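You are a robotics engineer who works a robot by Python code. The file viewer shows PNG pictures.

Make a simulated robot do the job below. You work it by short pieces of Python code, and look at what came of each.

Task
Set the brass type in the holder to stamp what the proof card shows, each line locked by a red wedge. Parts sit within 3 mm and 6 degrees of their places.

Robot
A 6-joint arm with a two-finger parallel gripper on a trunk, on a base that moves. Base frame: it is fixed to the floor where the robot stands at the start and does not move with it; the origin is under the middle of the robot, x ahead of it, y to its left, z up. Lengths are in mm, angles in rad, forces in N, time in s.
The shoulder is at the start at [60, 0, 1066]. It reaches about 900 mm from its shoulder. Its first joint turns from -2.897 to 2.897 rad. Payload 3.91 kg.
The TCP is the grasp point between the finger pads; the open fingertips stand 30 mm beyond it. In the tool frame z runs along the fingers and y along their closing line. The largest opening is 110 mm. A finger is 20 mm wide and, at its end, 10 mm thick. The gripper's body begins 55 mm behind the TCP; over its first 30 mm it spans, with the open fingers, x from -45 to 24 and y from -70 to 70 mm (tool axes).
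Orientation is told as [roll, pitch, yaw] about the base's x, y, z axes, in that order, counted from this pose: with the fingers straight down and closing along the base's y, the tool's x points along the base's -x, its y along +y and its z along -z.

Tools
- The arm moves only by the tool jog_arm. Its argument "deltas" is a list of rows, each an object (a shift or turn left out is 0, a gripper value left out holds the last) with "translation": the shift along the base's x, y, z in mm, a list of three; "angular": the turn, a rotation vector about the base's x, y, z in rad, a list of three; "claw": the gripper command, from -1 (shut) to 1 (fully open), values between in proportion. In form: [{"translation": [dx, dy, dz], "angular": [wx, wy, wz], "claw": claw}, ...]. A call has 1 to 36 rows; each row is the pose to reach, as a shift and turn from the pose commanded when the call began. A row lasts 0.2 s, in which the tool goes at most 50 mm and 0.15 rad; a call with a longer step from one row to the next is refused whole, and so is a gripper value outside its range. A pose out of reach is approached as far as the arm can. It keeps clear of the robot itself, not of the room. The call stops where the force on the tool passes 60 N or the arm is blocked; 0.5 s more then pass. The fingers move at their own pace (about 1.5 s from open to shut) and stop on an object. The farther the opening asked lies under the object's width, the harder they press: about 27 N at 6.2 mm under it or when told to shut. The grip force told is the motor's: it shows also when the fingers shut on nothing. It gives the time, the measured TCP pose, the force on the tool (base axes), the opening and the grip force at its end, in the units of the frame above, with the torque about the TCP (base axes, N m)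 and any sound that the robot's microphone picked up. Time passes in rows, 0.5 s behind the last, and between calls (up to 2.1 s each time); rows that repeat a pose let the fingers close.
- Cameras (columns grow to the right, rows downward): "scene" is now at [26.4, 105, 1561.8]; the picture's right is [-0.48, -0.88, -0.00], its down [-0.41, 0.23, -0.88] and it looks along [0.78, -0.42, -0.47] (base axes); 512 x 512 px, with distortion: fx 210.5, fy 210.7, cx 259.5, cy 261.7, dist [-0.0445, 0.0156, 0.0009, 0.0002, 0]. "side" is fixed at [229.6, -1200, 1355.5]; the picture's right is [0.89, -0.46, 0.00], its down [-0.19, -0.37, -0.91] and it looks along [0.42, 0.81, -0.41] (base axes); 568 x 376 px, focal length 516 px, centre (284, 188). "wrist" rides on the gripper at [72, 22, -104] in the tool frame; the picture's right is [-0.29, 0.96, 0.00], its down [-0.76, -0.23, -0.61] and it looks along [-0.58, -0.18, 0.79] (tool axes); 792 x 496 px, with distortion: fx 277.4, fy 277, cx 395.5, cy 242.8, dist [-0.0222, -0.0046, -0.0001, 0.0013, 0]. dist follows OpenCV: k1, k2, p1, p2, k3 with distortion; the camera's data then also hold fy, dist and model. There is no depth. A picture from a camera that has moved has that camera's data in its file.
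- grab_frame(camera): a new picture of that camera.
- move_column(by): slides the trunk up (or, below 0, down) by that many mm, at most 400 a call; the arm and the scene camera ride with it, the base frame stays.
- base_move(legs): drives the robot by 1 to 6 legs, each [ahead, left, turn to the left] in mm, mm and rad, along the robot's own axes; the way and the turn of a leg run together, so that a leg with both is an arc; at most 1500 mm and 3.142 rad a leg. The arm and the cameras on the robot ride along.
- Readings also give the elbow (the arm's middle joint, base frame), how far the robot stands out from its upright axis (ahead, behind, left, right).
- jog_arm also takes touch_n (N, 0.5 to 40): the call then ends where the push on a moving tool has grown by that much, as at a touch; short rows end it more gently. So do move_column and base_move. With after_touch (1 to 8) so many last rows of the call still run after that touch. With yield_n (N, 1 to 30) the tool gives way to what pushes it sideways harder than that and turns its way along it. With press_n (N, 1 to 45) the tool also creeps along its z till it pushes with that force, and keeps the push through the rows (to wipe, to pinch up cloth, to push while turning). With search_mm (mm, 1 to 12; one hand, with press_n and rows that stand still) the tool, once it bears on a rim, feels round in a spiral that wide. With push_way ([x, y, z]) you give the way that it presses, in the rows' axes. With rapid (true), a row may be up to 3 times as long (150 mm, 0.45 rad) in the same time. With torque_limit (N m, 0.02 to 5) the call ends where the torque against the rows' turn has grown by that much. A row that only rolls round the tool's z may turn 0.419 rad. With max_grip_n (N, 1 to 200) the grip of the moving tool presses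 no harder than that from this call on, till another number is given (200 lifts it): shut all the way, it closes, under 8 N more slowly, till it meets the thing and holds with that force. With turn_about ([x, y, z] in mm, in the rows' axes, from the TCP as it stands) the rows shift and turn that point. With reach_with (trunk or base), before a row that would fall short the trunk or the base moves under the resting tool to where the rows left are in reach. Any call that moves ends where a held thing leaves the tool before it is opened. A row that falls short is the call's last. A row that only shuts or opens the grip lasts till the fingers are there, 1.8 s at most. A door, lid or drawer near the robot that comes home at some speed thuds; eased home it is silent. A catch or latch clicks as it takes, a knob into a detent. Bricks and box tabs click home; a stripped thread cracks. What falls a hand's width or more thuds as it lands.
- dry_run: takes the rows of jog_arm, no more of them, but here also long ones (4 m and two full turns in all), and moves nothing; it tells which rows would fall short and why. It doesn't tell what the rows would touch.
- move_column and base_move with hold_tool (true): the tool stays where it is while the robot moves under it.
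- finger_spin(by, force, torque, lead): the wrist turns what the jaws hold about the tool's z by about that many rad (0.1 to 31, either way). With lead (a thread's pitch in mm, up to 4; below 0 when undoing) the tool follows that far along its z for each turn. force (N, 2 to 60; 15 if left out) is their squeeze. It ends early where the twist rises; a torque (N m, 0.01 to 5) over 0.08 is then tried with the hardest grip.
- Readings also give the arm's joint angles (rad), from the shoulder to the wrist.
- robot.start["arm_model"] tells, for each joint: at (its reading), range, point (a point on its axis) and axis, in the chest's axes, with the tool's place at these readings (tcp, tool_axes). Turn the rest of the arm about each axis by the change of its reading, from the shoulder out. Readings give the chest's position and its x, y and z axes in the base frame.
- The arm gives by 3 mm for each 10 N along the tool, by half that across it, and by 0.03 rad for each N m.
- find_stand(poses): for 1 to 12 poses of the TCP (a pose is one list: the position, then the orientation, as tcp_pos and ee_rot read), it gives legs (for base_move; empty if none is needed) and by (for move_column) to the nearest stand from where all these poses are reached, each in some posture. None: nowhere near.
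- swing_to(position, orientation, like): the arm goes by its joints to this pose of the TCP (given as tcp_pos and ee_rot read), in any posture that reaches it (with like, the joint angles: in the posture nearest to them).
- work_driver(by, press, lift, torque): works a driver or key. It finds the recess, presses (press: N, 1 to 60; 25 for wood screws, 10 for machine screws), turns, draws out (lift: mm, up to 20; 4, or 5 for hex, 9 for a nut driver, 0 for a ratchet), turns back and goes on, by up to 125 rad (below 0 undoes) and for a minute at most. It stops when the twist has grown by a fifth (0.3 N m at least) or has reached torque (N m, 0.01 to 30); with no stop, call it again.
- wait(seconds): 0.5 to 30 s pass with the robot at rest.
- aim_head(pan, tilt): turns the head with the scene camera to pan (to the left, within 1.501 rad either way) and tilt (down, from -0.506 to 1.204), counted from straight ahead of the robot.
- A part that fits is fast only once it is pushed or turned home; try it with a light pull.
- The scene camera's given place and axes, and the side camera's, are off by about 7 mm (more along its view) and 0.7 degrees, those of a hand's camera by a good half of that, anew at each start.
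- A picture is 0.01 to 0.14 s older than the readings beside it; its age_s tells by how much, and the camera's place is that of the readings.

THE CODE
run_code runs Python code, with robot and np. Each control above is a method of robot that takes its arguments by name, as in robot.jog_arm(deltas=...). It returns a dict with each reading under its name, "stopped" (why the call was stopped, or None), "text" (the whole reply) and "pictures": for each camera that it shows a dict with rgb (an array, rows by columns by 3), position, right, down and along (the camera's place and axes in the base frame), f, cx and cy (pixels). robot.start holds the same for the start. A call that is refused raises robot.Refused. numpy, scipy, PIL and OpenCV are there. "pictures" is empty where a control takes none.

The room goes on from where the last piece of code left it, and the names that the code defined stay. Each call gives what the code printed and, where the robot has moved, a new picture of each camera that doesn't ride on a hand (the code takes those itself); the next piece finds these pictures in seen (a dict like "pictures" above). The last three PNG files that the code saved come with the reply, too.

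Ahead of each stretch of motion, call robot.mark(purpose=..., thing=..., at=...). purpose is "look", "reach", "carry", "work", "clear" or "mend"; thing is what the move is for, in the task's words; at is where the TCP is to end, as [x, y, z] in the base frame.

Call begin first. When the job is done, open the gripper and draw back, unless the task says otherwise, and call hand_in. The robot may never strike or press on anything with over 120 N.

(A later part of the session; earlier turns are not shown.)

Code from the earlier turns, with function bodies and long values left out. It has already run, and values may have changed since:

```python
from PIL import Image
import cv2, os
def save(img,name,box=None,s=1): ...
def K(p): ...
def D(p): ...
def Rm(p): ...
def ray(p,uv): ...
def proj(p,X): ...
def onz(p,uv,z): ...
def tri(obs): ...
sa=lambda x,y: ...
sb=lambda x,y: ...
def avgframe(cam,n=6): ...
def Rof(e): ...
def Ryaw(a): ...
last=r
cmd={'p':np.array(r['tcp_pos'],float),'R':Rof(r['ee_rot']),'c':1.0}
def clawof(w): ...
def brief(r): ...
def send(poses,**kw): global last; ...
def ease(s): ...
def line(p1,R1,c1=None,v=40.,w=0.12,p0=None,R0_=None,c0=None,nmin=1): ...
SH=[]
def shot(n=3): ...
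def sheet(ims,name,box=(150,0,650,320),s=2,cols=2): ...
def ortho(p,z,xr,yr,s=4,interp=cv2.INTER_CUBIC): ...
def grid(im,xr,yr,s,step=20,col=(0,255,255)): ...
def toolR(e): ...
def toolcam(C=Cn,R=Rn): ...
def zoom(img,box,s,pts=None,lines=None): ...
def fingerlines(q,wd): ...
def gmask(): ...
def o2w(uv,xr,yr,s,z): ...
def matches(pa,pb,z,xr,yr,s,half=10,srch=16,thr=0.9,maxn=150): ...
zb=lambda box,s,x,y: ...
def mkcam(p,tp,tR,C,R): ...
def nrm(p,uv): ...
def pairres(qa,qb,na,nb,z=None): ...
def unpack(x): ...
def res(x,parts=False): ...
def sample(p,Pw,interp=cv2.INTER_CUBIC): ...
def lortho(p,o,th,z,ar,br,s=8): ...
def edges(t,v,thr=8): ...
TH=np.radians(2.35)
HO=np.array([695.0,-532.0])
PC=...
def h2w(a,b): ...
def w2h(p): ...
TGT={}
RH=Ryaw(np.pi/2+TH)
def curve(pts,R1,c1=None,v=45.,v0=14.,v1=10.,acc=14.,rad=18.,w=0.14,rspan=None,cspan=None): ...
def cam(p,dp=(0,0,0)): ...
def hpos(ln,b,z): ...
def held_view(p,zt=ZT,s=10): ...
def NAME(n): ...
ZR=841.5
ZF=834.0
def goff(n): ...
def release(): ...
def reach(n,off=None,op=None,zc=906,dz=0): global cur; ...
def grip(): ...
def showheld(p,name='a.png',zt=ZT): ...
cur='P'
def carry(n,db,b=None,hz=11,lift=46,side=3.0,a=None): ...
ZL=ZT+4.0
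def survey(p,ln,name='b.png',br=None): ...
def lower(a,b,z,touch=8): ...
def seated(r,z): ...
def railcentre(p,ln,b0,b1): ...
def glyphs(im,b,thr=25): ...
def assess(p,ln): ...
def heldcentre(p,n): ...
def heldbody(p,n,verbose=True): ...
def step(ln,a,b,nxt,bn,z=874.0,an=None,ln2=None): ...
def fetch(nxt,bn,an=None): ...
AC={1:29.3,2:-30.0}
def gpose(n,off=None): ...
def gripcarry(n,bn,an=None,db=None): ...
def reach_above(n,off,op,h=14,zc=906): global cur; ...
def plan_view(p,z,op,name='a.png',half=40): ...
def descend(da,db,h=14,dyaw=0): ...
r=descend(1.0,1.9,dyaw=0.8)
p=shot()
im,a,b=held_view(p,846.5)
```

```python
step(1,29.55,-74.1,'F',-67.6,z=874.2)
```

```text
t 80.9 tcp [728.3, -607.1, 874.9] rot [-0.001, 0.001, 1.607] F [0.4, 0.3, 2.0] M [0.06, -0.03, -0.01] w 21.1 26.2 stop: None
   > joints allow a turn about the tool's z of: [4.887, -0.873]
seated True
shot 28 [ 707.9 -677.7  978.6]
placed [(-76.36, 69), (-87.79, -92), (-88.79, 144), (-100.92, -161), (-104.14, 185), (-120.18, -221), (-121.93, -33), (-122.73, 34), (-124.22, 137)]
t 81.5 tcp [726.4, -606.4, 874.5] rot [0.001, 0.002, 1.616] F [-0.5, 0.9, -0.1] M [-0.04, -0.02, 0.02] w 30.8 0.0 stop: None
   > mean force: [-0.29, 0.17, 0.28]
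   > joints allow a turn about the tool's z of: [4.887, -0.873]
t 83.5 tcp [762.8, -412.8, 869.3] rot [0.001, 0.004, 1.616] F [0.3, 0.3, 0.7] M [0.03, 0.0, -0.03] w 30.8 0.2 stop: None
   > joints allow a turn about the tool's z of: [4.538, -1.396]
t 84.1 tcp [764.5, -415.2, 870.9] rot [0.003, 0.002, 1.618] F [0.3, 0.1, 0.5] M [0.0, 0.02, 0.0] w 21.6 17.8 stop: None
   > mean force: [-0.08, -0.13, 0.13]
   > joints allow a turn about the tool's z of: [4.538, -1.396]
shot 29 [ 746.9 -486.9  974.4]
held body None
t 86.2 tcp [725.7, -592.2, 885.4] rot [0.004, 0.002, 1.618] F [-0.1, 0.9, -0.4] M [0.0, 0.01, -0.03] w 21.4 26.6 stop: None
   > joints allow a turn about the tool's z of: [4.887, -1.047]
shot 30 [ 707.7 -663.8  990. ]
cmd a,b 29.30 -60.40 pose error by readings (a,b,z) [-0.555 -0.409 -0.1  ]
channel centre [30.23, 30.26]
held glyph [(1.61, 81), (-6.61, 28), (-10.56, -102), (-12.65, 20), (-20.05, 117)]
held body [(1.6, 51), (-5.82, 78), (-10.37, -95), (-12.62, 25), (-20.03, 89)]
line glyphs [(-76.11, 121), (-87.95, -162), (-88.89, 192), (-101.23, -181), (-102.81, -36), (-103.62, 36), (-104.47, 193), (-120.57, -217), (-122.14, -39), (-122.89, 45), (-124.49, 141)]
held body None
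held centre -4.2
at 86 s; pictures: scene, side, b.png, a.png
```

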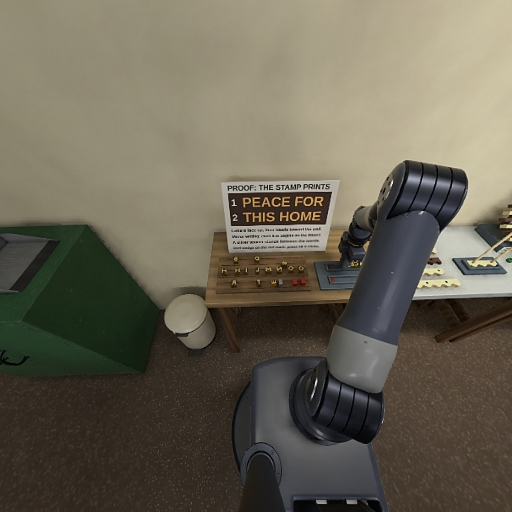

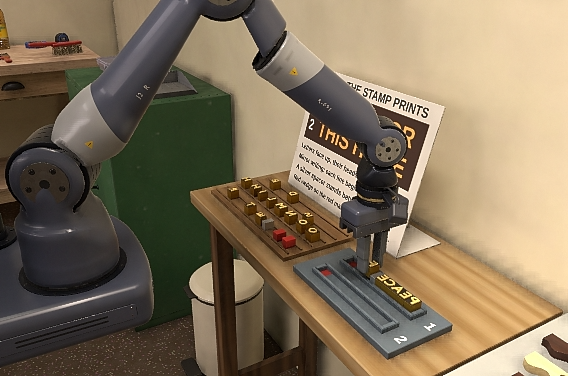

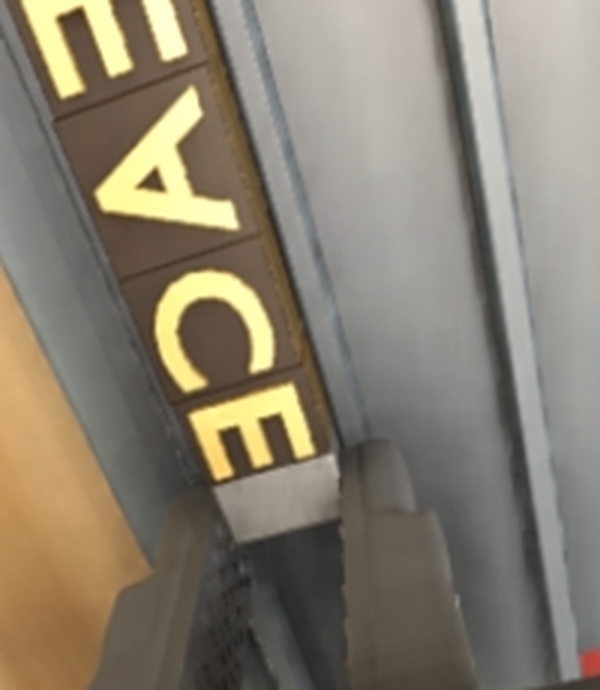

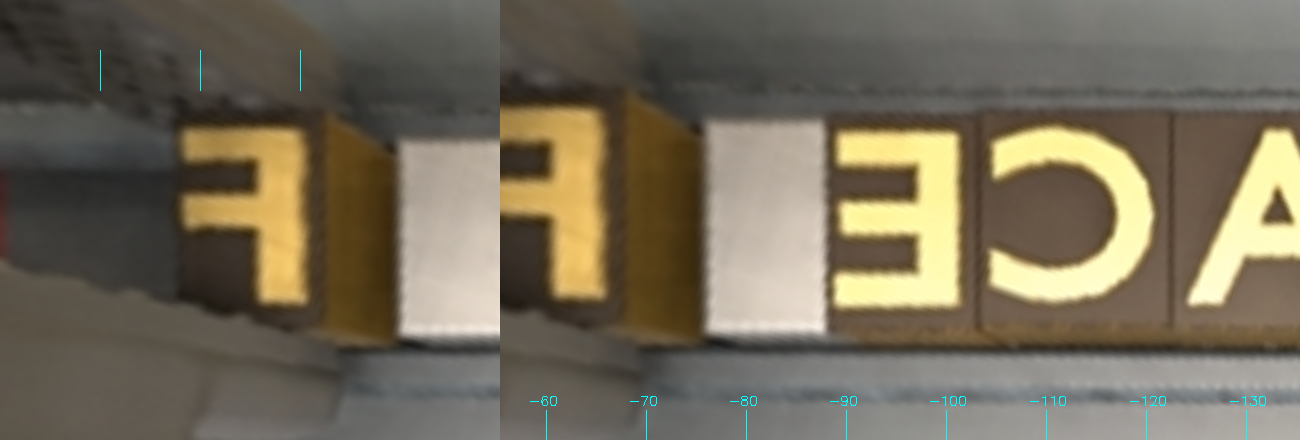

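```python
AC[1]=29.7
step(1,30.1,-62.9,'O1',-49.3,z=874.4)
```

```text
t 87.7 tcp [726.5, -594.1, 874.9] rot [0.0, 0.002, 1.615] F [0.2, 0.3, -0.9] M [0.05, -0.01, -0.03] w 21.4 26.9 stop: None
   > joints allow a turn about the tool's z of: [4.887, -1.047]
seated True
shot 31 [ 707.7 -667.5  979.3]
placed [(-61.53, 86), (-73.44, -96), (-77.0, 107), (-88.54, -139), (-89.54, 177), (-101.85, -179), (-103.46, -34), (-105.03, 205), (-121.04, -230), (-122.6, -42)]
t 88.3 tcp [727.4, -594.8, 874.9] rot [0.0, 0.002, 1.615] F [-0.3, 0.7, 0.5] M [0.0, -0.03, 0.0] w 31.2 0.1 stop: None
   > mean force: [0.01, 0.01, -0.12]
   > joints allow a turn about the tool's z of: [4.887, -1.047]
t 90.3 tcp [709.6, -420.1, 871.2] rot [0.0, 0.002, 1.615] F [-0.3, 1.4, 1.4] M [0.02, 0.0, 0.02] w 31.2 0.2 stop: None
   > joints allow a turn about the tool's z of: [4.538, -1.396]
t 90.8 tcp [709.7, -419.2, 871.9] rot [0.0, 0.002, 1.615] F [0.0, 0.0, 0.0] M [0.01, -0.01, -0.01] w 21.5 17.3 stop: None
   > mean force: [-0.01, 0.16, -0.22]
   > joints allow a turn about the tool's z of: [4.538, -1.396]
shot 32 [ 692.1 -492.8  975. ]
held body None
t 92.8 tcp [725.3, -578.1, 886.3] rot [0.001, 0.002, 1.615] F [-0.4, -0.4, -1.9] M [0.02, 0.0, 0.0] w 21.5 26.3 stop: None
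   > joints allow a turn about the tool's z of: [4.887, -1.047]
shot 33 [ 706.6 -650.7  989.3]
cmd a,b 29.70 -45.85 pose error by readings (a,b,z) [-1.146 -1.34   0.   ]
channel centre [30.62, 30.45]
held glyph [(8.82, -42), (8.15, 90), (-6.76, 24), (-7.42, 18), (-10.72, -108), (-13.25, 25), (-19.25, 148), (-26.77, 20)]
held body [(9.11, -18), (7.68, 46), (4.27, -29), (-3.99, 12), (-6.47, 55), (-10.36, -64), (-13.28, 29), (-16.27, -13), (-19.23, 76), (-26.13, 90)]
line glyphs [(-60.71, 135), (-72.5, -147), (-74.09, -26), (-75.46, 160), (-87.31, -218), (-88.5, 206), (-100.89, -219), (-102.28, -48), (-103.01, 42), (-104.09, 218), (-120.24, -212), (-121.62, -62), (-122.24, 68), (-124.36, 192)]
held body (0.6100000000000009, 9.13, -13.28)
held centre -1.67
at 93 s; pictures: scene, side, b.png, a.png
```

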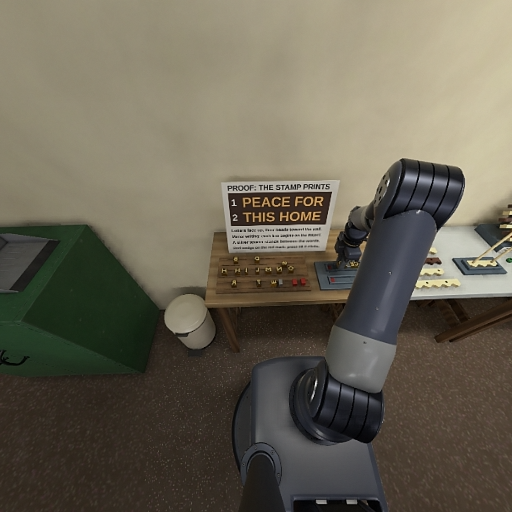

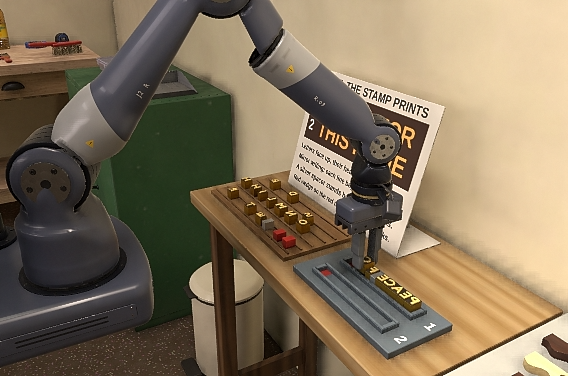

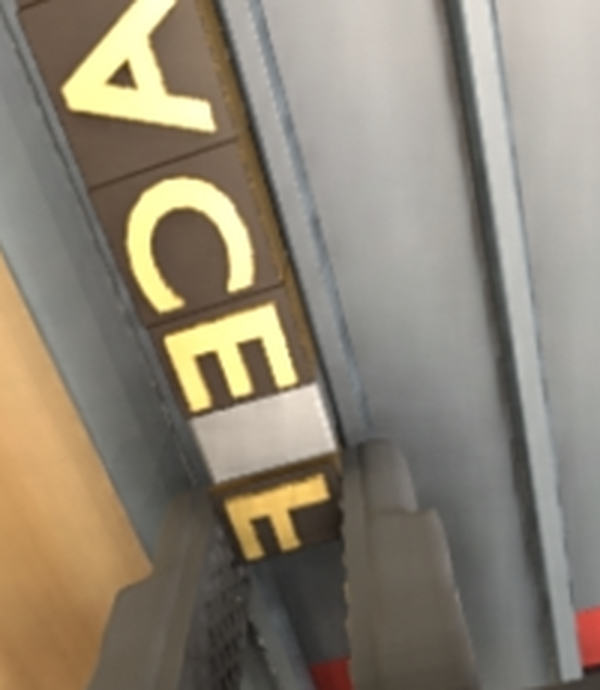

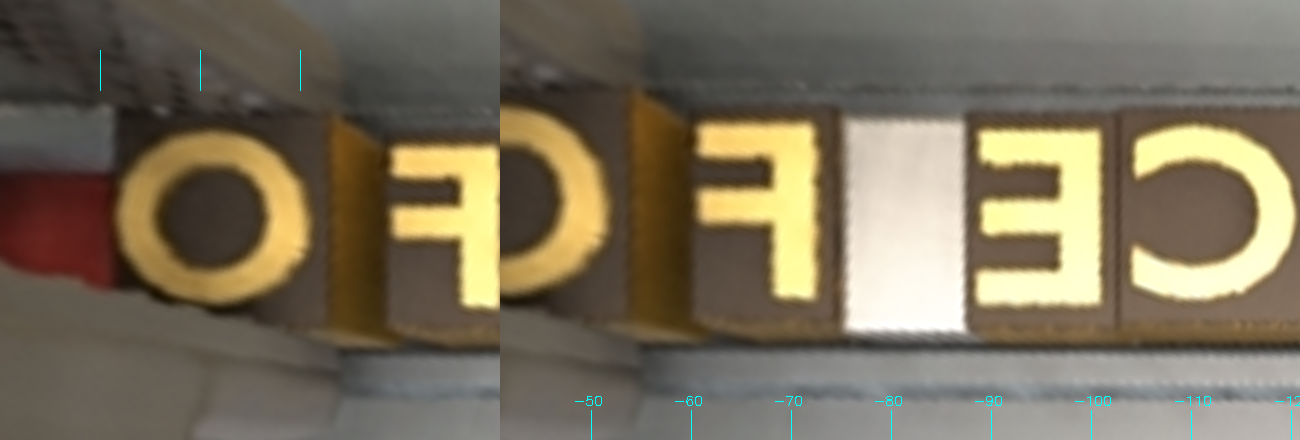

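```python
AC[1]=30.0
step(1,30.4,-47.8,'R',-28.3,z=874.8)
```

```text
t 94.0 tcp [726.1, -579.0, 875.7] rot [0.001, 0.002, 1.615] F [-0.2, -0.2, -1.2] M [-0.01, -0.03, 0.0] w 21.5 26.5 stop: None
   > joints allow a turn about the tool's z of: [4.887, -1.047]
seated True
shot 34 [ 708.4 -652.9  979.2]
placed [(-39.92, 62), (-58.59, -105), (-61.59, 151), (-69.61, 44), (-73.28, -142), (-76.47, 132), (-88.27, -184), (-89.43, 196), (-101.71, -205), (-103.21, -49), (-103.86, 46), (-105.01, 229)]
t 95.0 tcp [726.6, -579.0, 875.3] rot [0.001, 0.002, 1.615] F [-0.2, 0.4, -0.5] M [-0.01, 0.04, -0.02] w 30.3 0.1 stop: None
   > mean force: [0.05, -0.09, -0.08]
   > joints allow a turn about the tool's z of: [4.887, -1.047]
t 98.1 tcp [645.1, -159.7, 871.8] rot [0.001, 0.001, 1.614] F [1.0, 0.3, 0.1] M [0.0, -0.01, -0.02] w 30.3 0.0 stop: None
   > joints allow a turn about the tool's z of: [4.014, -1.92]
t 98.8 tcp [644.8, -160.1, 872.1] rot [0.001, 0.002, 1.614] F [-0.3, -0.1, -1.0] M [0.03, -0.03, 0.01] w 21.4 19.0 stop: None
   > mean force: [-0.41, -0.02, -0.12]
   > joints allow a turn about the tool's z of: [4.014, -1.92]
shot 35 [ 626.  -232.8  974.6]
held body (0.36999999999999955, 5.71, -12.82)
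t 101.8 tcp [725.8, -554.5, 884.7] rot [0.003, 0.004, 1.618] F [-0.1, 0.3, -1.9] M [0.0, -0.01, 0.0] w 21.6 26.1 stop: None
   > joints allow a turn about the tool's z of: [4.887, -1.047]
shot 36 [ 707.9 -625.1  989.2]
cmd a,b 30.00 -22.14 pose error by readings (a,b,z) [ 0.462 -0.502 -0.85 ]
channel centre [29.8, 29.77]
held glyph [(5.8, -36), (2.02, 84), (-7.13, 18), (-10.93, -98), (-21.66, 175)]
held body [(7.01, -19), (0.89, 50), (-2.8, -22), (-6.44, 75), (-10.85, -99), (-13.02, 16), (-19.99, -26), (-21.84, 85), (-23.75, 15), (-25.1, -46)]
line glyphs [(-39.66, 156), (-58.16, -158), (-59.99, -43), (-61.69, 179), (-73.24, -184), (-74.62, -27), (-75.75, 180), (-87.55, -206), (-89.55, 217), (-101.79, -221)]
held body None
held centre -1.9
at 102 s; pictures: scene, side, b.png, a.png
```

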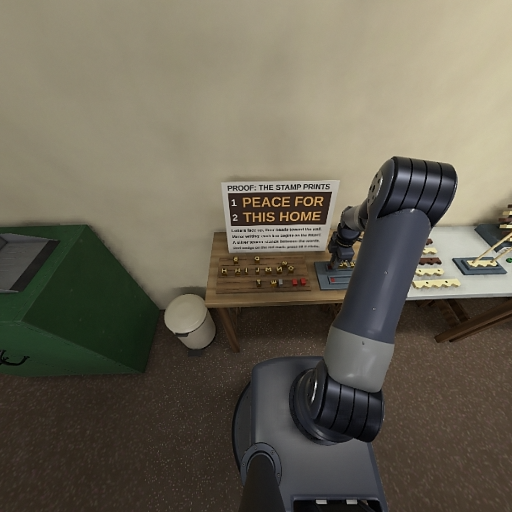

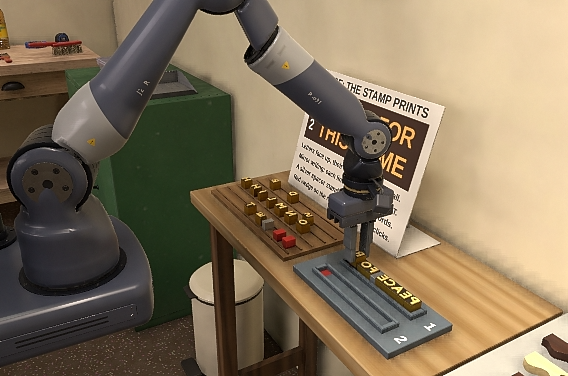

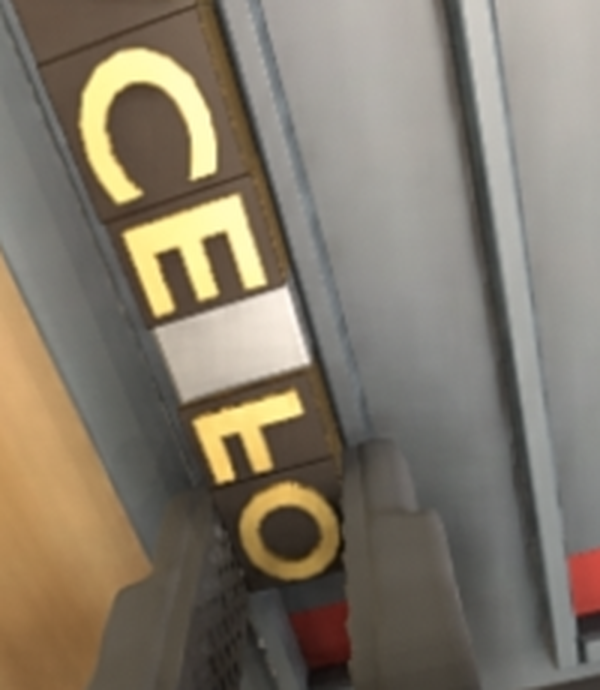

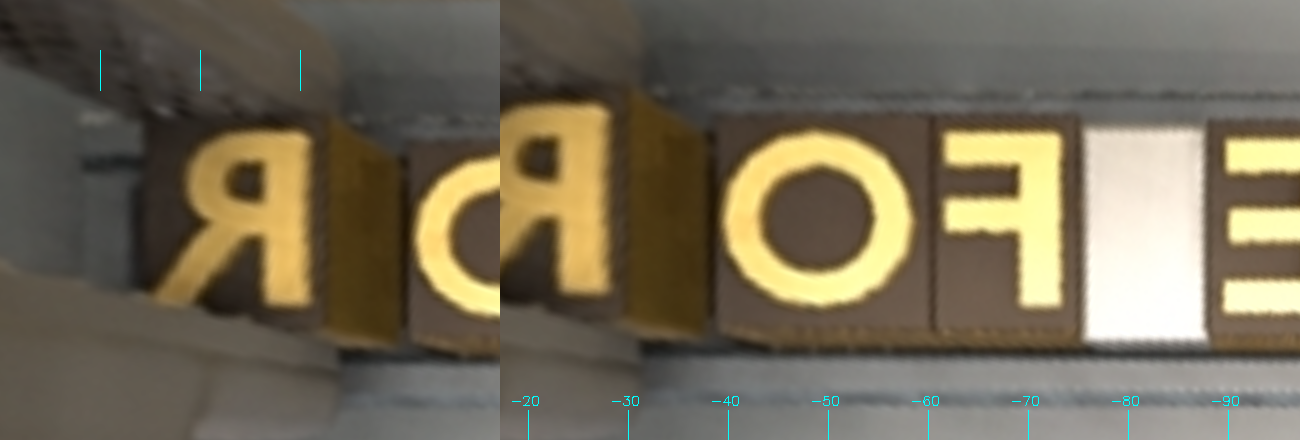

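```python
for i in (33,34,36):
    q=cam(SH[i]); print(i,w2h(SH[i]['cmd']['p']))
    for z in (ZR,ZF+0.5):
        im,a,b=lortho(q,HO,TH,z,(-36,-24),(-25,15)); print('  z',z,edges(b,im[...,1].mean(0),8))
    im,a,b=lortho(q,HO,TH,ZL,(20,39),(-115,-35)); print('  ',glyphs(im,b))
Image.fromarray(zoom(SH[36]['rgb'],(330,130,560,290),5)).save('b.png')
```

```text
33 [ 29.7  -45.85]
  z 841.5 [(7.55, 11), (2.08, -49), (-0.28, -27), (-3.44, -9), (-5.13, 30), (-20.21, 27)]
  z 834.5 [(13.37, 11), (7.54, -44), (5.09, -26), (1.75, -9), (0.02, 29), (-15.76, 26)]
   [(-51.46, -101), (-60.69, 136), (-72.48, -147), (-75.44, 161), (-87.32, -220), (-88.51, 205), (-100.89, -217), (-102.28, -46), (-103.0, 42), (-104.09, 219)]
34 [ 30.4 -47.8]
  z 841.5 [(10.46, 44), (6.6, 14), (1.04, -41), (-1.53, -20), (-5.17, -9), (-6.91, 33), (-21.75, 26)]
  z 834.5 [(12.83, 13), (6.99, -39), (4.32, -19), (0.48, -9), (-1.37, 32), (-17.0, 26)]
   [(-39.91, 62), (-54.94, 25), (-58.62, -104), (-61.58, 152), (-69.6, 43), (-73.26, -141), (-76.46, 134), (-88.27, -182), (-89.43, 199), (-101.7, -205), (-103.2, -50), (-103.86, 45), (-105.01, 229)]
36 [ 30.    -22.145]
  z 841.5 [(6.98, 18), (1.49, -47), (-0.74, -26), (-3.13, -11), (-4.64, 40), (-19.63, 37)]
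  z 834.5 [(11.58, 18), (5.86, -46), (3.53, -24), (1.0, -10), (-0.58, 38), (-16.3, 35)]
   [(-39.66, 158), (-58.17, -157), (-60.0, -42), (-61.69, 180), (-73.24, -183), (-74.61, -26), (-75.74, 182), (-87.54, -207), (-89.55, 220), (-101.82, -232), (-103.01, -59), (-103.6, 63), (-105.18, 240), (-113.16, -387)]
at 102 s; pictures: b.png
```

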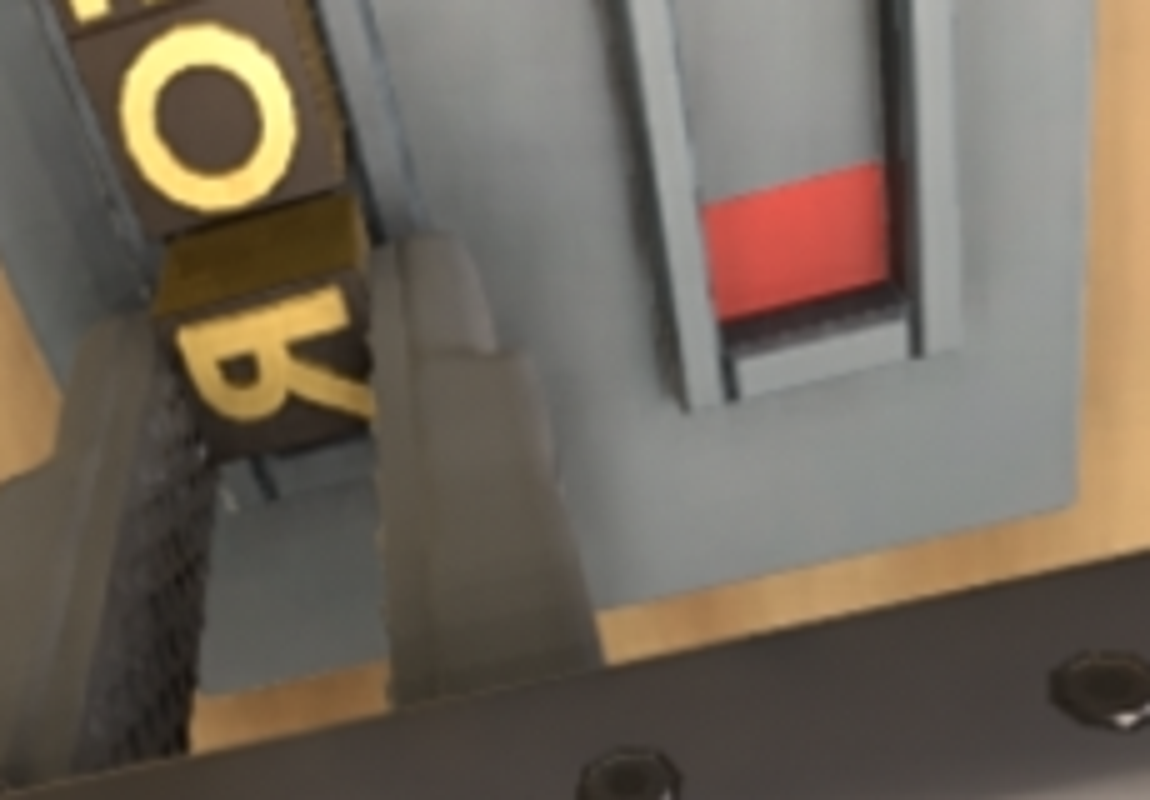

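```python
def lower_push(a,bc,b,z,touch=9):
    ta,tb=w2h(cmd['p']); hp=lambda bb,dz:(np.r_[h2w(a,bb),z+dz],RH,cmd['c'])
    return send([hp(tb+(bc-tb)*0.15,8.5),hp(tb+(bc-tb)*0.35,5.5),hp(tb+(bc-tb)*0.75,2.0),hp(bc,0.6),hp((bc+b)/2,0.3),hp(b,0)],touch_n=touch)
r=lower_push(29.8,-25.7,-27.6,875.4)
pl=shot(); q=cam(pl)
im,a,b=lortho(q,HO,TH,ZL,(20,39),(-110,-15)); print('  ',glyphs(im,b))
for z in (ZR,ZF+0.5):
    im,a,b=lortho(q,HO,TH,z,(-36,-24),(-25,15)); print('  z',z,edges(b,im[...,1].mean(0),8))
sheet([pl['rgb']],'b.png',box=(270,0,560,290),s=3.4)
```

```text
t 103.3 tcp [725.2, -557.5, 876.2] rot [0.004, -0.002, 1.615] F [1.2, 4.1, -0.5] M [0.08, -0.02, 0.03] w 21.6 26.6 stop: None
   > joints allow a turn about the tool's z of: [4.887, -1.047]
shot 37 [ 706.6 -630.9  980.1]
   [(-25.51, 25), (-26.56, 30), (-34.42, 25), (-37.87, -81), (-38.03, -81), (-40.92, 157), (-59.42, -144), (-61.27, -31), (-62.77, 206), (-74.28, -200), (-75.67, -26), (-76.78, 174), (-88.54, -214), (-90.29, 216), (-102.53, -241), (-103.79, -65), (-104.37, 65), (-105.83, 248)]
  z 841.5 [(5.64, 13), (0.09, -51), (-2.14, -32), (-5.05, -11), (-6.43, 38), (-21.32, 33)]
  z 834.5 [(10.81, 13), (4.97, -47), (2.62, -30), (-0.43, -11), (-1.87, 36), (-17.53, 32)]
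at 103 s; pictures: scene, side, b.png
```

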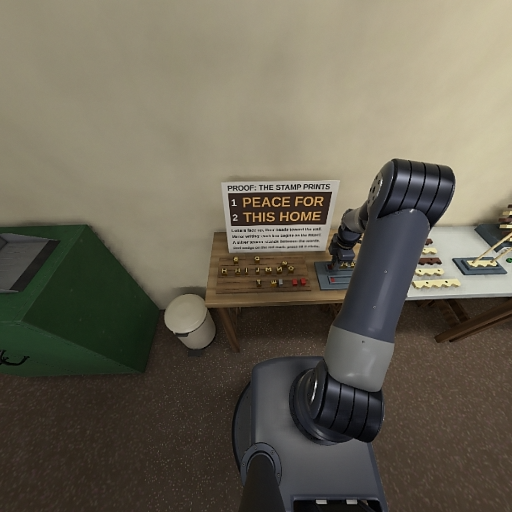

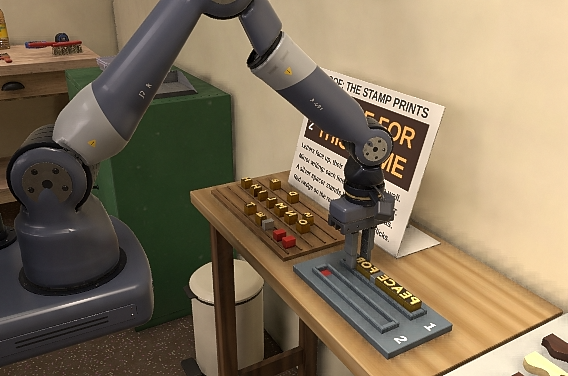

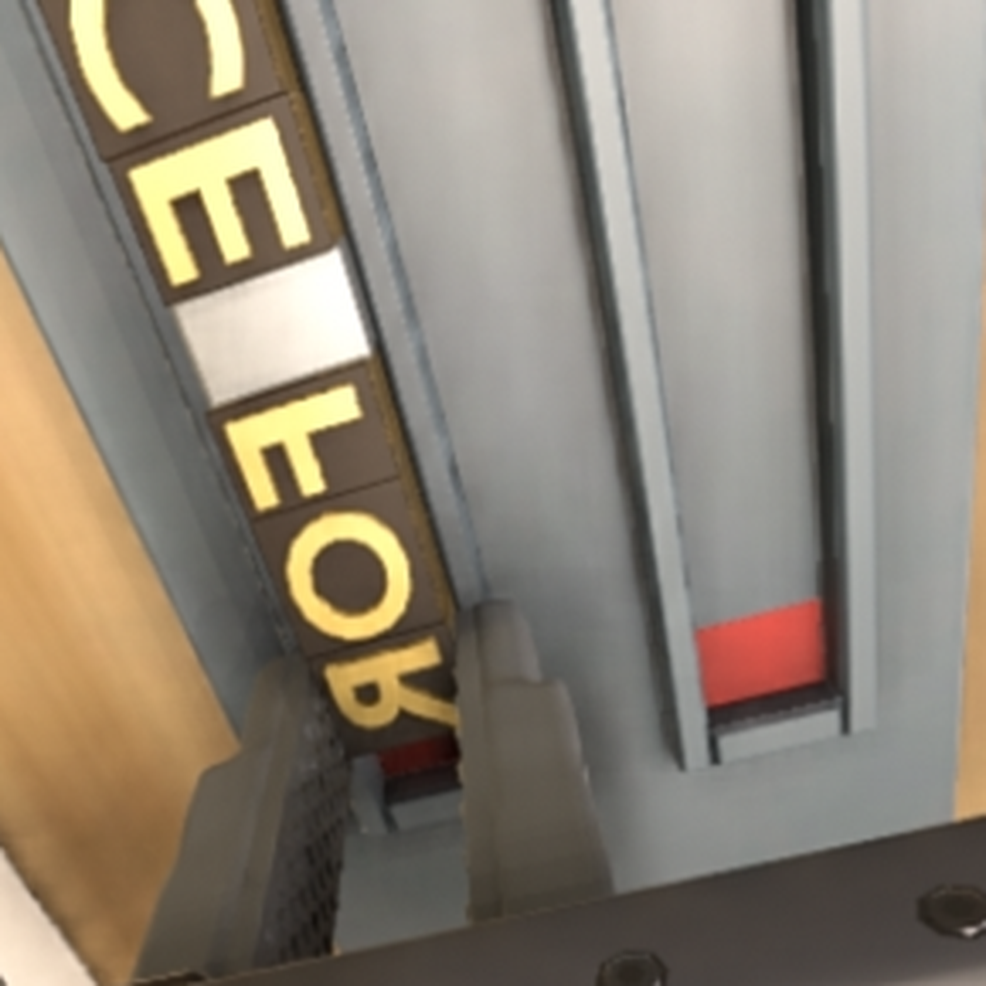

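```python
release(); reach('W1',off=3.8); p=shot(); showheld(p)
im,a,b=held_view(p); 
for ch in (0,1): print(edges(b,im[(a>-4)&(a<9)][...,ch].mean(0),8))
```

```text
t 104.3 tcp [724.9, -558.5, 875.2] rot [0.004, 0.0, 1.615] F [-0.5, 0.6, -0.4] M [-0.01, 0.01, -0.01] w 31.6 0.1 stop: None
   > mean force: [0.04, 0.34, -0.44]
   > joints allow a turn about the tool's z of: [4.887, -1.047]
t 106.1 tcp [653.9, -420.7, 870.3] rot [0.004, 0.003, 1.617] F [0.4, -0.6, -0.7] M [0.0, 0.0, 0.0] w 31.6 0.0 stop: None
   > joints allow a turn about the tool's z of: [4.538, -1.396]
shot 38 [ 637.2 -491.6  973.6]
held edges (8.9, 10.2) [(3.29, 7), (1.4, 6), (-9.77, 6), (-10.98, 6), (-14.53, -31), (-16.56, 8), (-17.58, 15), (-19.46, 12), (-20.63, 8), (-25.97, 7)]
held edges (-3, 8) [(18.83, -46), (9.55, -8), (2.24, 53), (-12.98, -23), (-18.56, -20), (-21.4, 9)]
[(18.84, -43), (9.61, -8), (2.22, 50), (-12.97, -22), (-18.51, -18), (-21.41, 9)]
[(18.93, -23), (1.99, 14), (-12.85, -19), (-18.88, 11)]
at 106 s; pictures: scene, side, a.png
```

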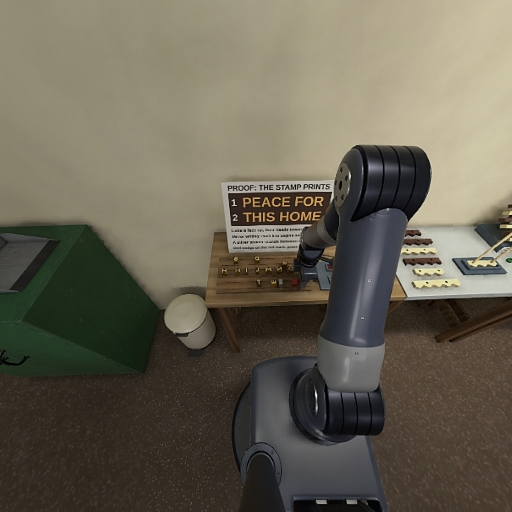

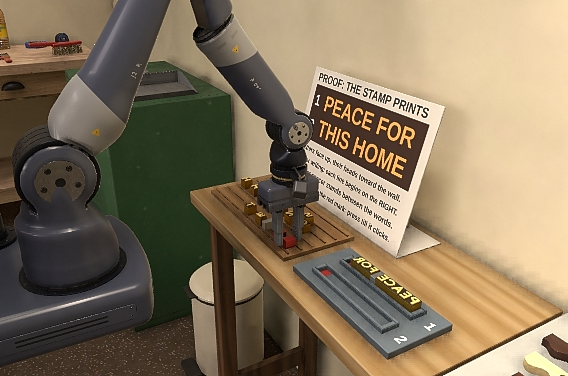

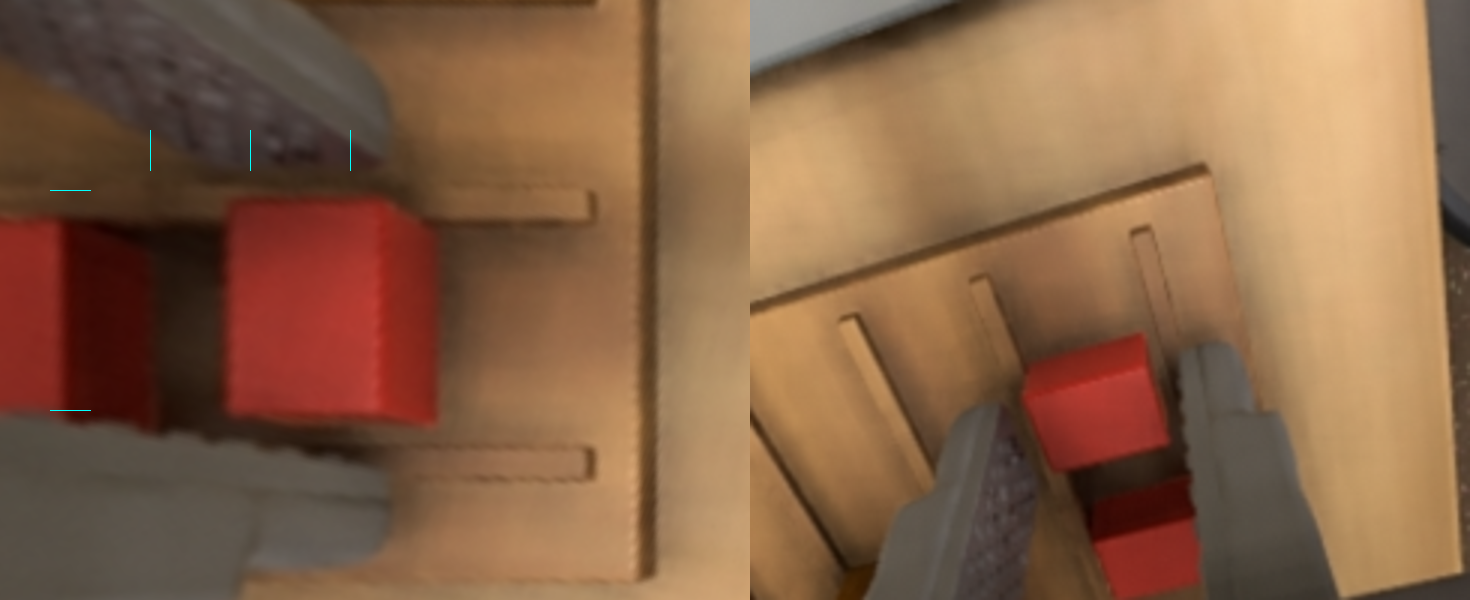

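```python
grip(); pg=shot()
TGT['W1']=(1,-11.4)
carry('W1',-3.1,side=2.0,a=29.9); p=shot(); assess(p,1)
im,a,b=held_view(p,846); 
for ch in (0,1): print(edges(b,im[(a>-4)&(a<9)][...,ch].mean(0),8))
q=cam(p)
for z in (ZR,ZF+0.5):
    im,a,b=lortho(q,HO,TH,z,(-36,-24),(-25,15)); print('  z',z,edges(b,im[...,1].mean(0),8))
sheet([p['rgb']],'b.png',box=(270,0,560,290),s=3.4)
```

```text
t 107.3 tcp [654.4, -420.5, 870.4] rot [0.001, 0.004, 1.615] F [0.7, -0.9, 0.0] M [0.01, 0.0, 0.01] w 20.9 26.3 stop: None
   > mean force: [-0.15, 0.08, 0.13]
   > joints allow a turn about the tool's z of: [4.538, -1.396]
shot 39 [ 635.7 -490.6  974.7]
t 109.1 tcp [724.1, -538.2, 885.5] rot [0.001, 0.004, 1.615] F [0.3, -0.4, 0.0] M [0.05, 0.01, 0.01] w 20.9 26.7 stop: None
   > joints allow a turn about the tool's z of: [4.887, -1.047]
shot 40 [ 706.4 -611.4  990. ]
cmd a,b 29.90 -6.30 pose error by readings (a,b,z) [-0.422 -1.294 -0.05 ]
channel centre [30.01, 29.99]
held glyph [(2.42, -32), (-12.76, -27), (-22.09, 156)]
held body [(3.05, 13), (1.66, 26), (-12.99, -28), (-17.27, -31), (-22.37, 74), (-25.74, -30)]
line glyphs [(-20.95, 56), (-21.81, 79), (-32.43, 31), (-35.71, -158), (-37.38, -27), (-39.04, 183), (-57.47, -175), (-59.06, -40), (-59.77, 45), (-60.88, 198), (-72.27, -200), (-74.33, 186), (-85.97, -198)]
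[(5.61, 14), (4.18, 25), (-10.99, -28), (-15.41, -31), (-20.71, 78), (-24.13, -32), (-27.64, 64)]
[(5.02, -28), (-10.8, -23), (-16.17, 16), (-20.7, 68), (-24.08, -30), (-27.65, 63)]
  z 841.5 [(7.82, 21), (2.38, -53), (0.34, -29), (-1.53, -11), (-2.93, 44), (-17.84, 44)]
  z 834.5 [(11.73, 21), (6.02, -49), (3.88, -28), (1.92, -11), (0.46, 42), (-15.13, 43)]
at 109 s; pictures: scene, side, a.png, b.png
```

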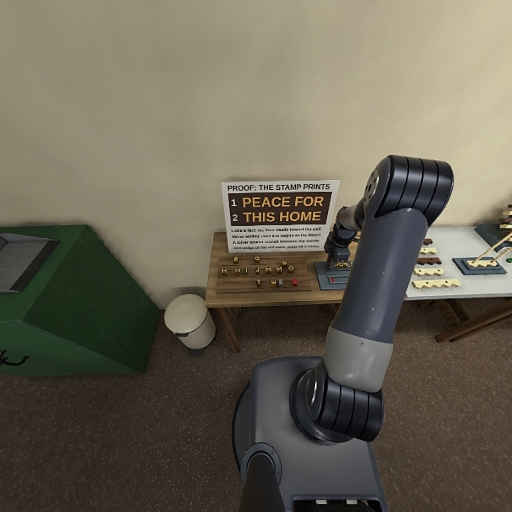

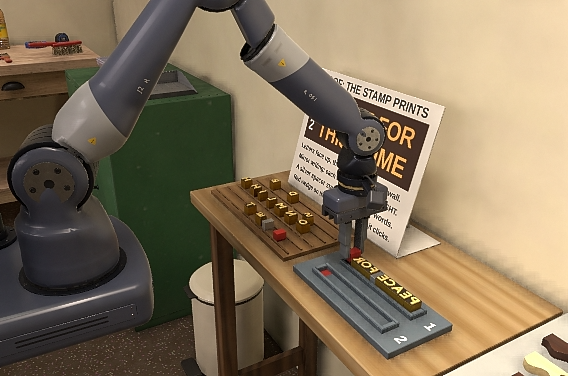

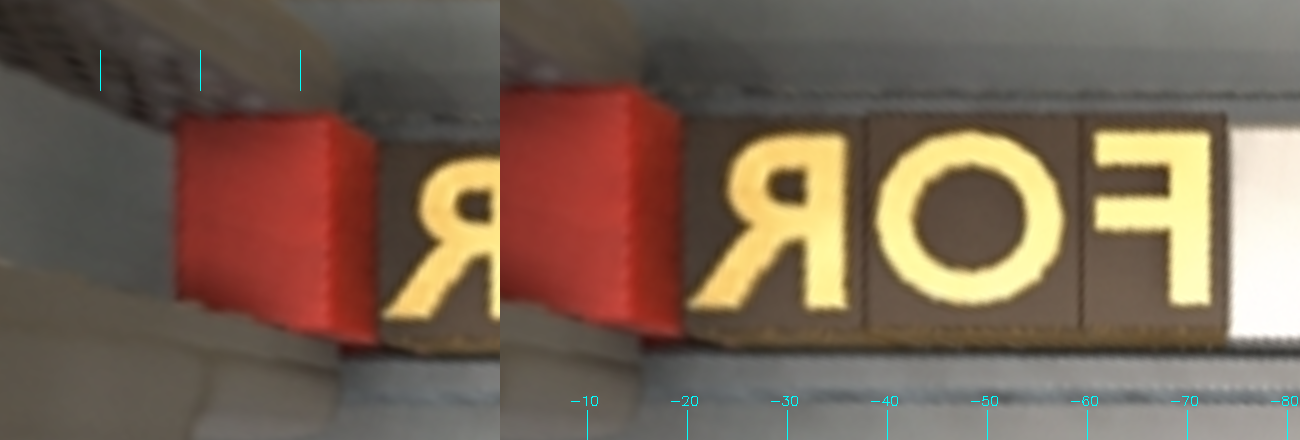

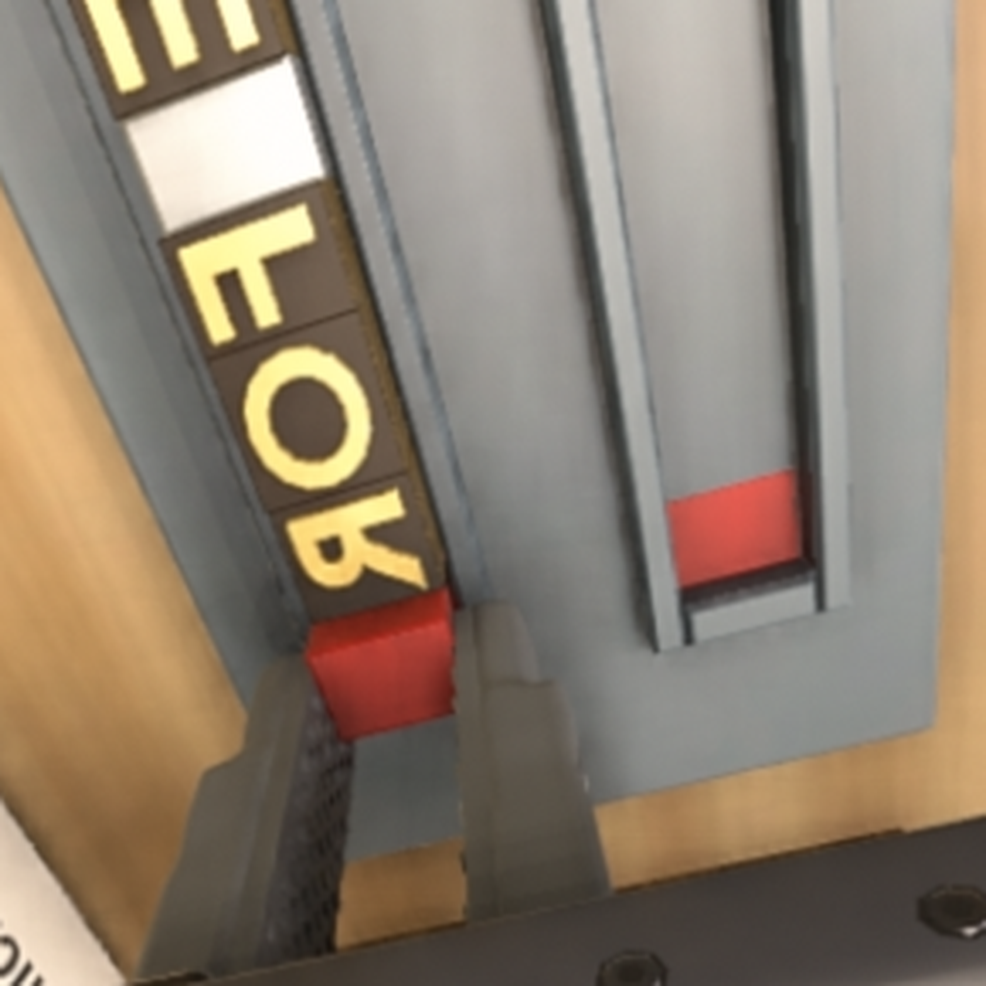

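```python
hp=lambda a,bb,z:(np.r_[h2w(a,bb),z],RH,cmd['c'])
r=send([hp(30,-7.3,883.5),hp(30,-7.5,880.5),hp(30,-7.5,877.5),hp(30,-7.4,875.2),hp(30,-7.4,874.0)],touch_n=8)
pl=shot(); q=cam(pl)
im,a,b=lortho(q,HO,TH,ZL,(20,39),(-85,-15)); print('  ',glyphs(im,b))
im,a,b=held_view(pl,846); print(edges(b,im[(a>-4)&(a<9)][...,0].mean(0),8))
sheet([pl['rgb']],'b.png',box=(300,80,520,270),s=4.5)
```

```text
t 110.4 tcp [724.9, -538.5, 875.8] rot [0.003, 0.004, 1.613] F [0.4, 1.0, 1.6] M [0.01, 0.16, 0.01] w 20.9 26.2 stop: None
   > joints allow a turn about the tool's z of: [4.887, -1.047]
   > heard: snap
shot 41 [ 706.3 -611.8  979. ]
   [(-20.52, -26), (-22.13, 80), (-22.83, 70), (-33.72, 36), (-37.02, -146), (-38.77, -27), (-40.37, 170), (-58.53, -188), (-60.23, -39), (-60.92, 45), (-62.08, 202), (-73.34, -213), (-75.42, 192)]
[(7.74, -9), (4.54, 33), (-10.9, -79), (-16.12, 83), (-20.15, -45), (-23.92, 95), (-27.7, -133)]
at 110 s; pictures: scene, side, b.png
```

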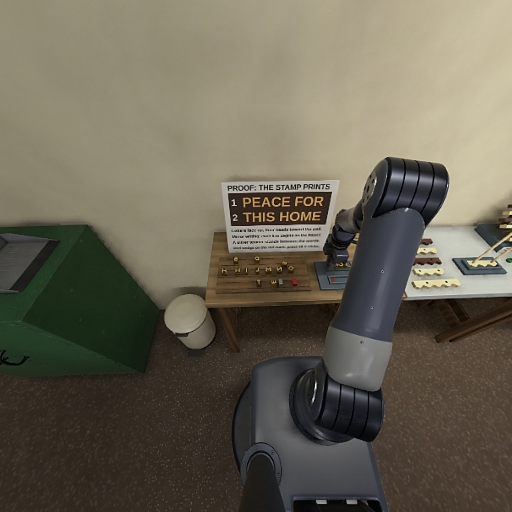

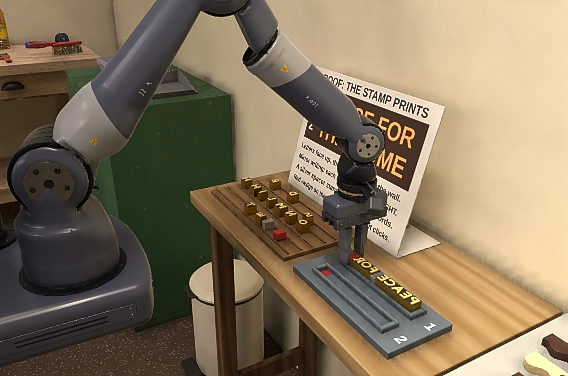

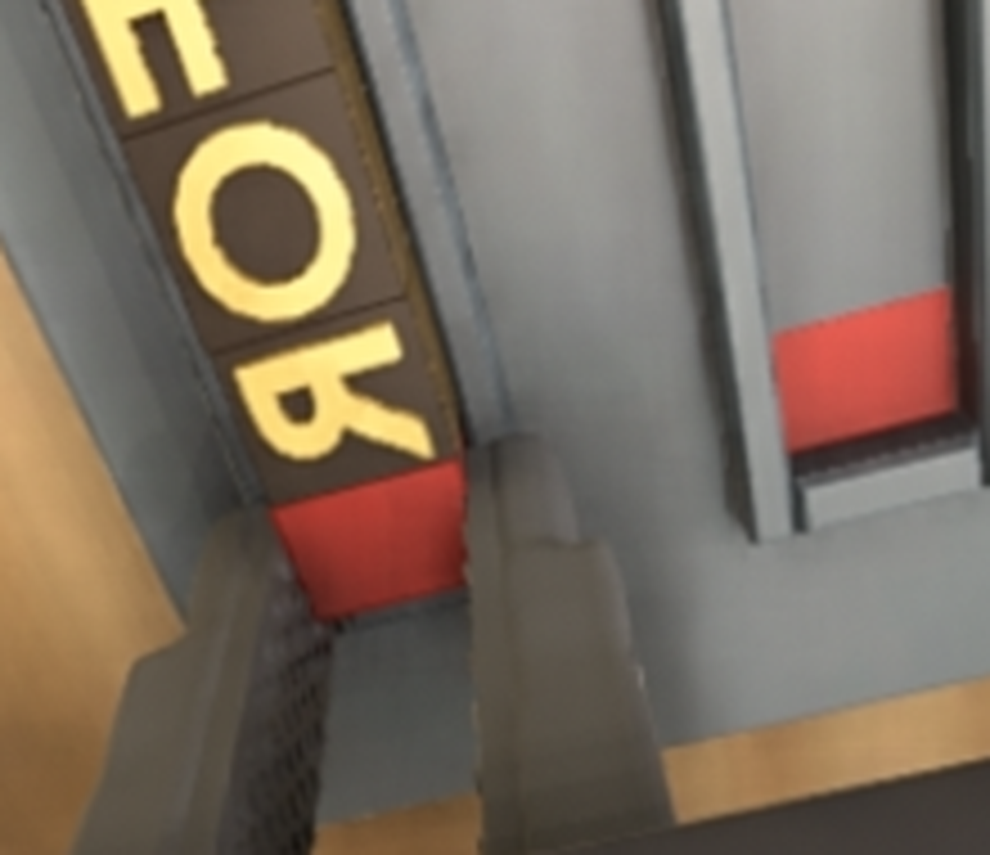

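```python
robot.mark(purpose='work',thing='red wedge',at=np.r_[h2w(30,-7.4),874.5].tolist())
r=send([hp(30,-7.4,872),hp(30,-7.4,870),hp(30,-7.4,868.5)],touch_n=22)
pp=shot()
r=send([hp(30,-7.4,872.5),hp(30,-7.4,876),hp(30,-7.4,878),hp(30,-7.4,878)],touch_n=30)
pu=shot()
for s_ in (pl,pp,pu):
    im,a,b=held_view(s_,846); print(edges(b,im[(a>-4)&(a<9)][...,0].mean(0),8))
sheet([pp['rgb'],pu['rgb']],'b.png',box=(310,110,470,260),s=4.5)
```

```text
t 111.3 tcp [724.0, -536.4, 875.1] rot [0.002, 0.0, 1.616] F [-2.1, 9.0, 14.8] M [0.1, 0.18, -0.04] w 20.9 26.0 stop: None
   > joints allow a turn about the tool's z of: [4.887, -1.047]
shot 42 [ 706.5 -609.3  978.3]
t 112.3 tcp [722.9, -538.7, 877.3] rot [0.001, 0.0, 1.615] F [-0.5, 3.0, -0.2] M [0.1, 0.01, 0.04] w 20.9 26.4 stop: None
   > joints allow a turn about the tool's z of: [4.887, -1.047]
   > heard: pop
shot 43 [ 705.8 -611.7  981.7]
[(7.74, -9), (4.54, 33), (-10.9, -79), (-16.12, 83), (-20.15, -45), (-23.92, 95), (-27.7, -133)]
[(4.72, 41), (-11.27, -102), (-13.02, 32), (-18.03, 83), (-22.17, -49), (-24.76, -8), (-25.9, 107)]
[(4.6, 35), (-11.25, -70), (-17.55, 81), (-21.47, -40), (-23.92, -12), (-25.1, 100)]
at 112 s; pictures: scene, side, b.png
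```

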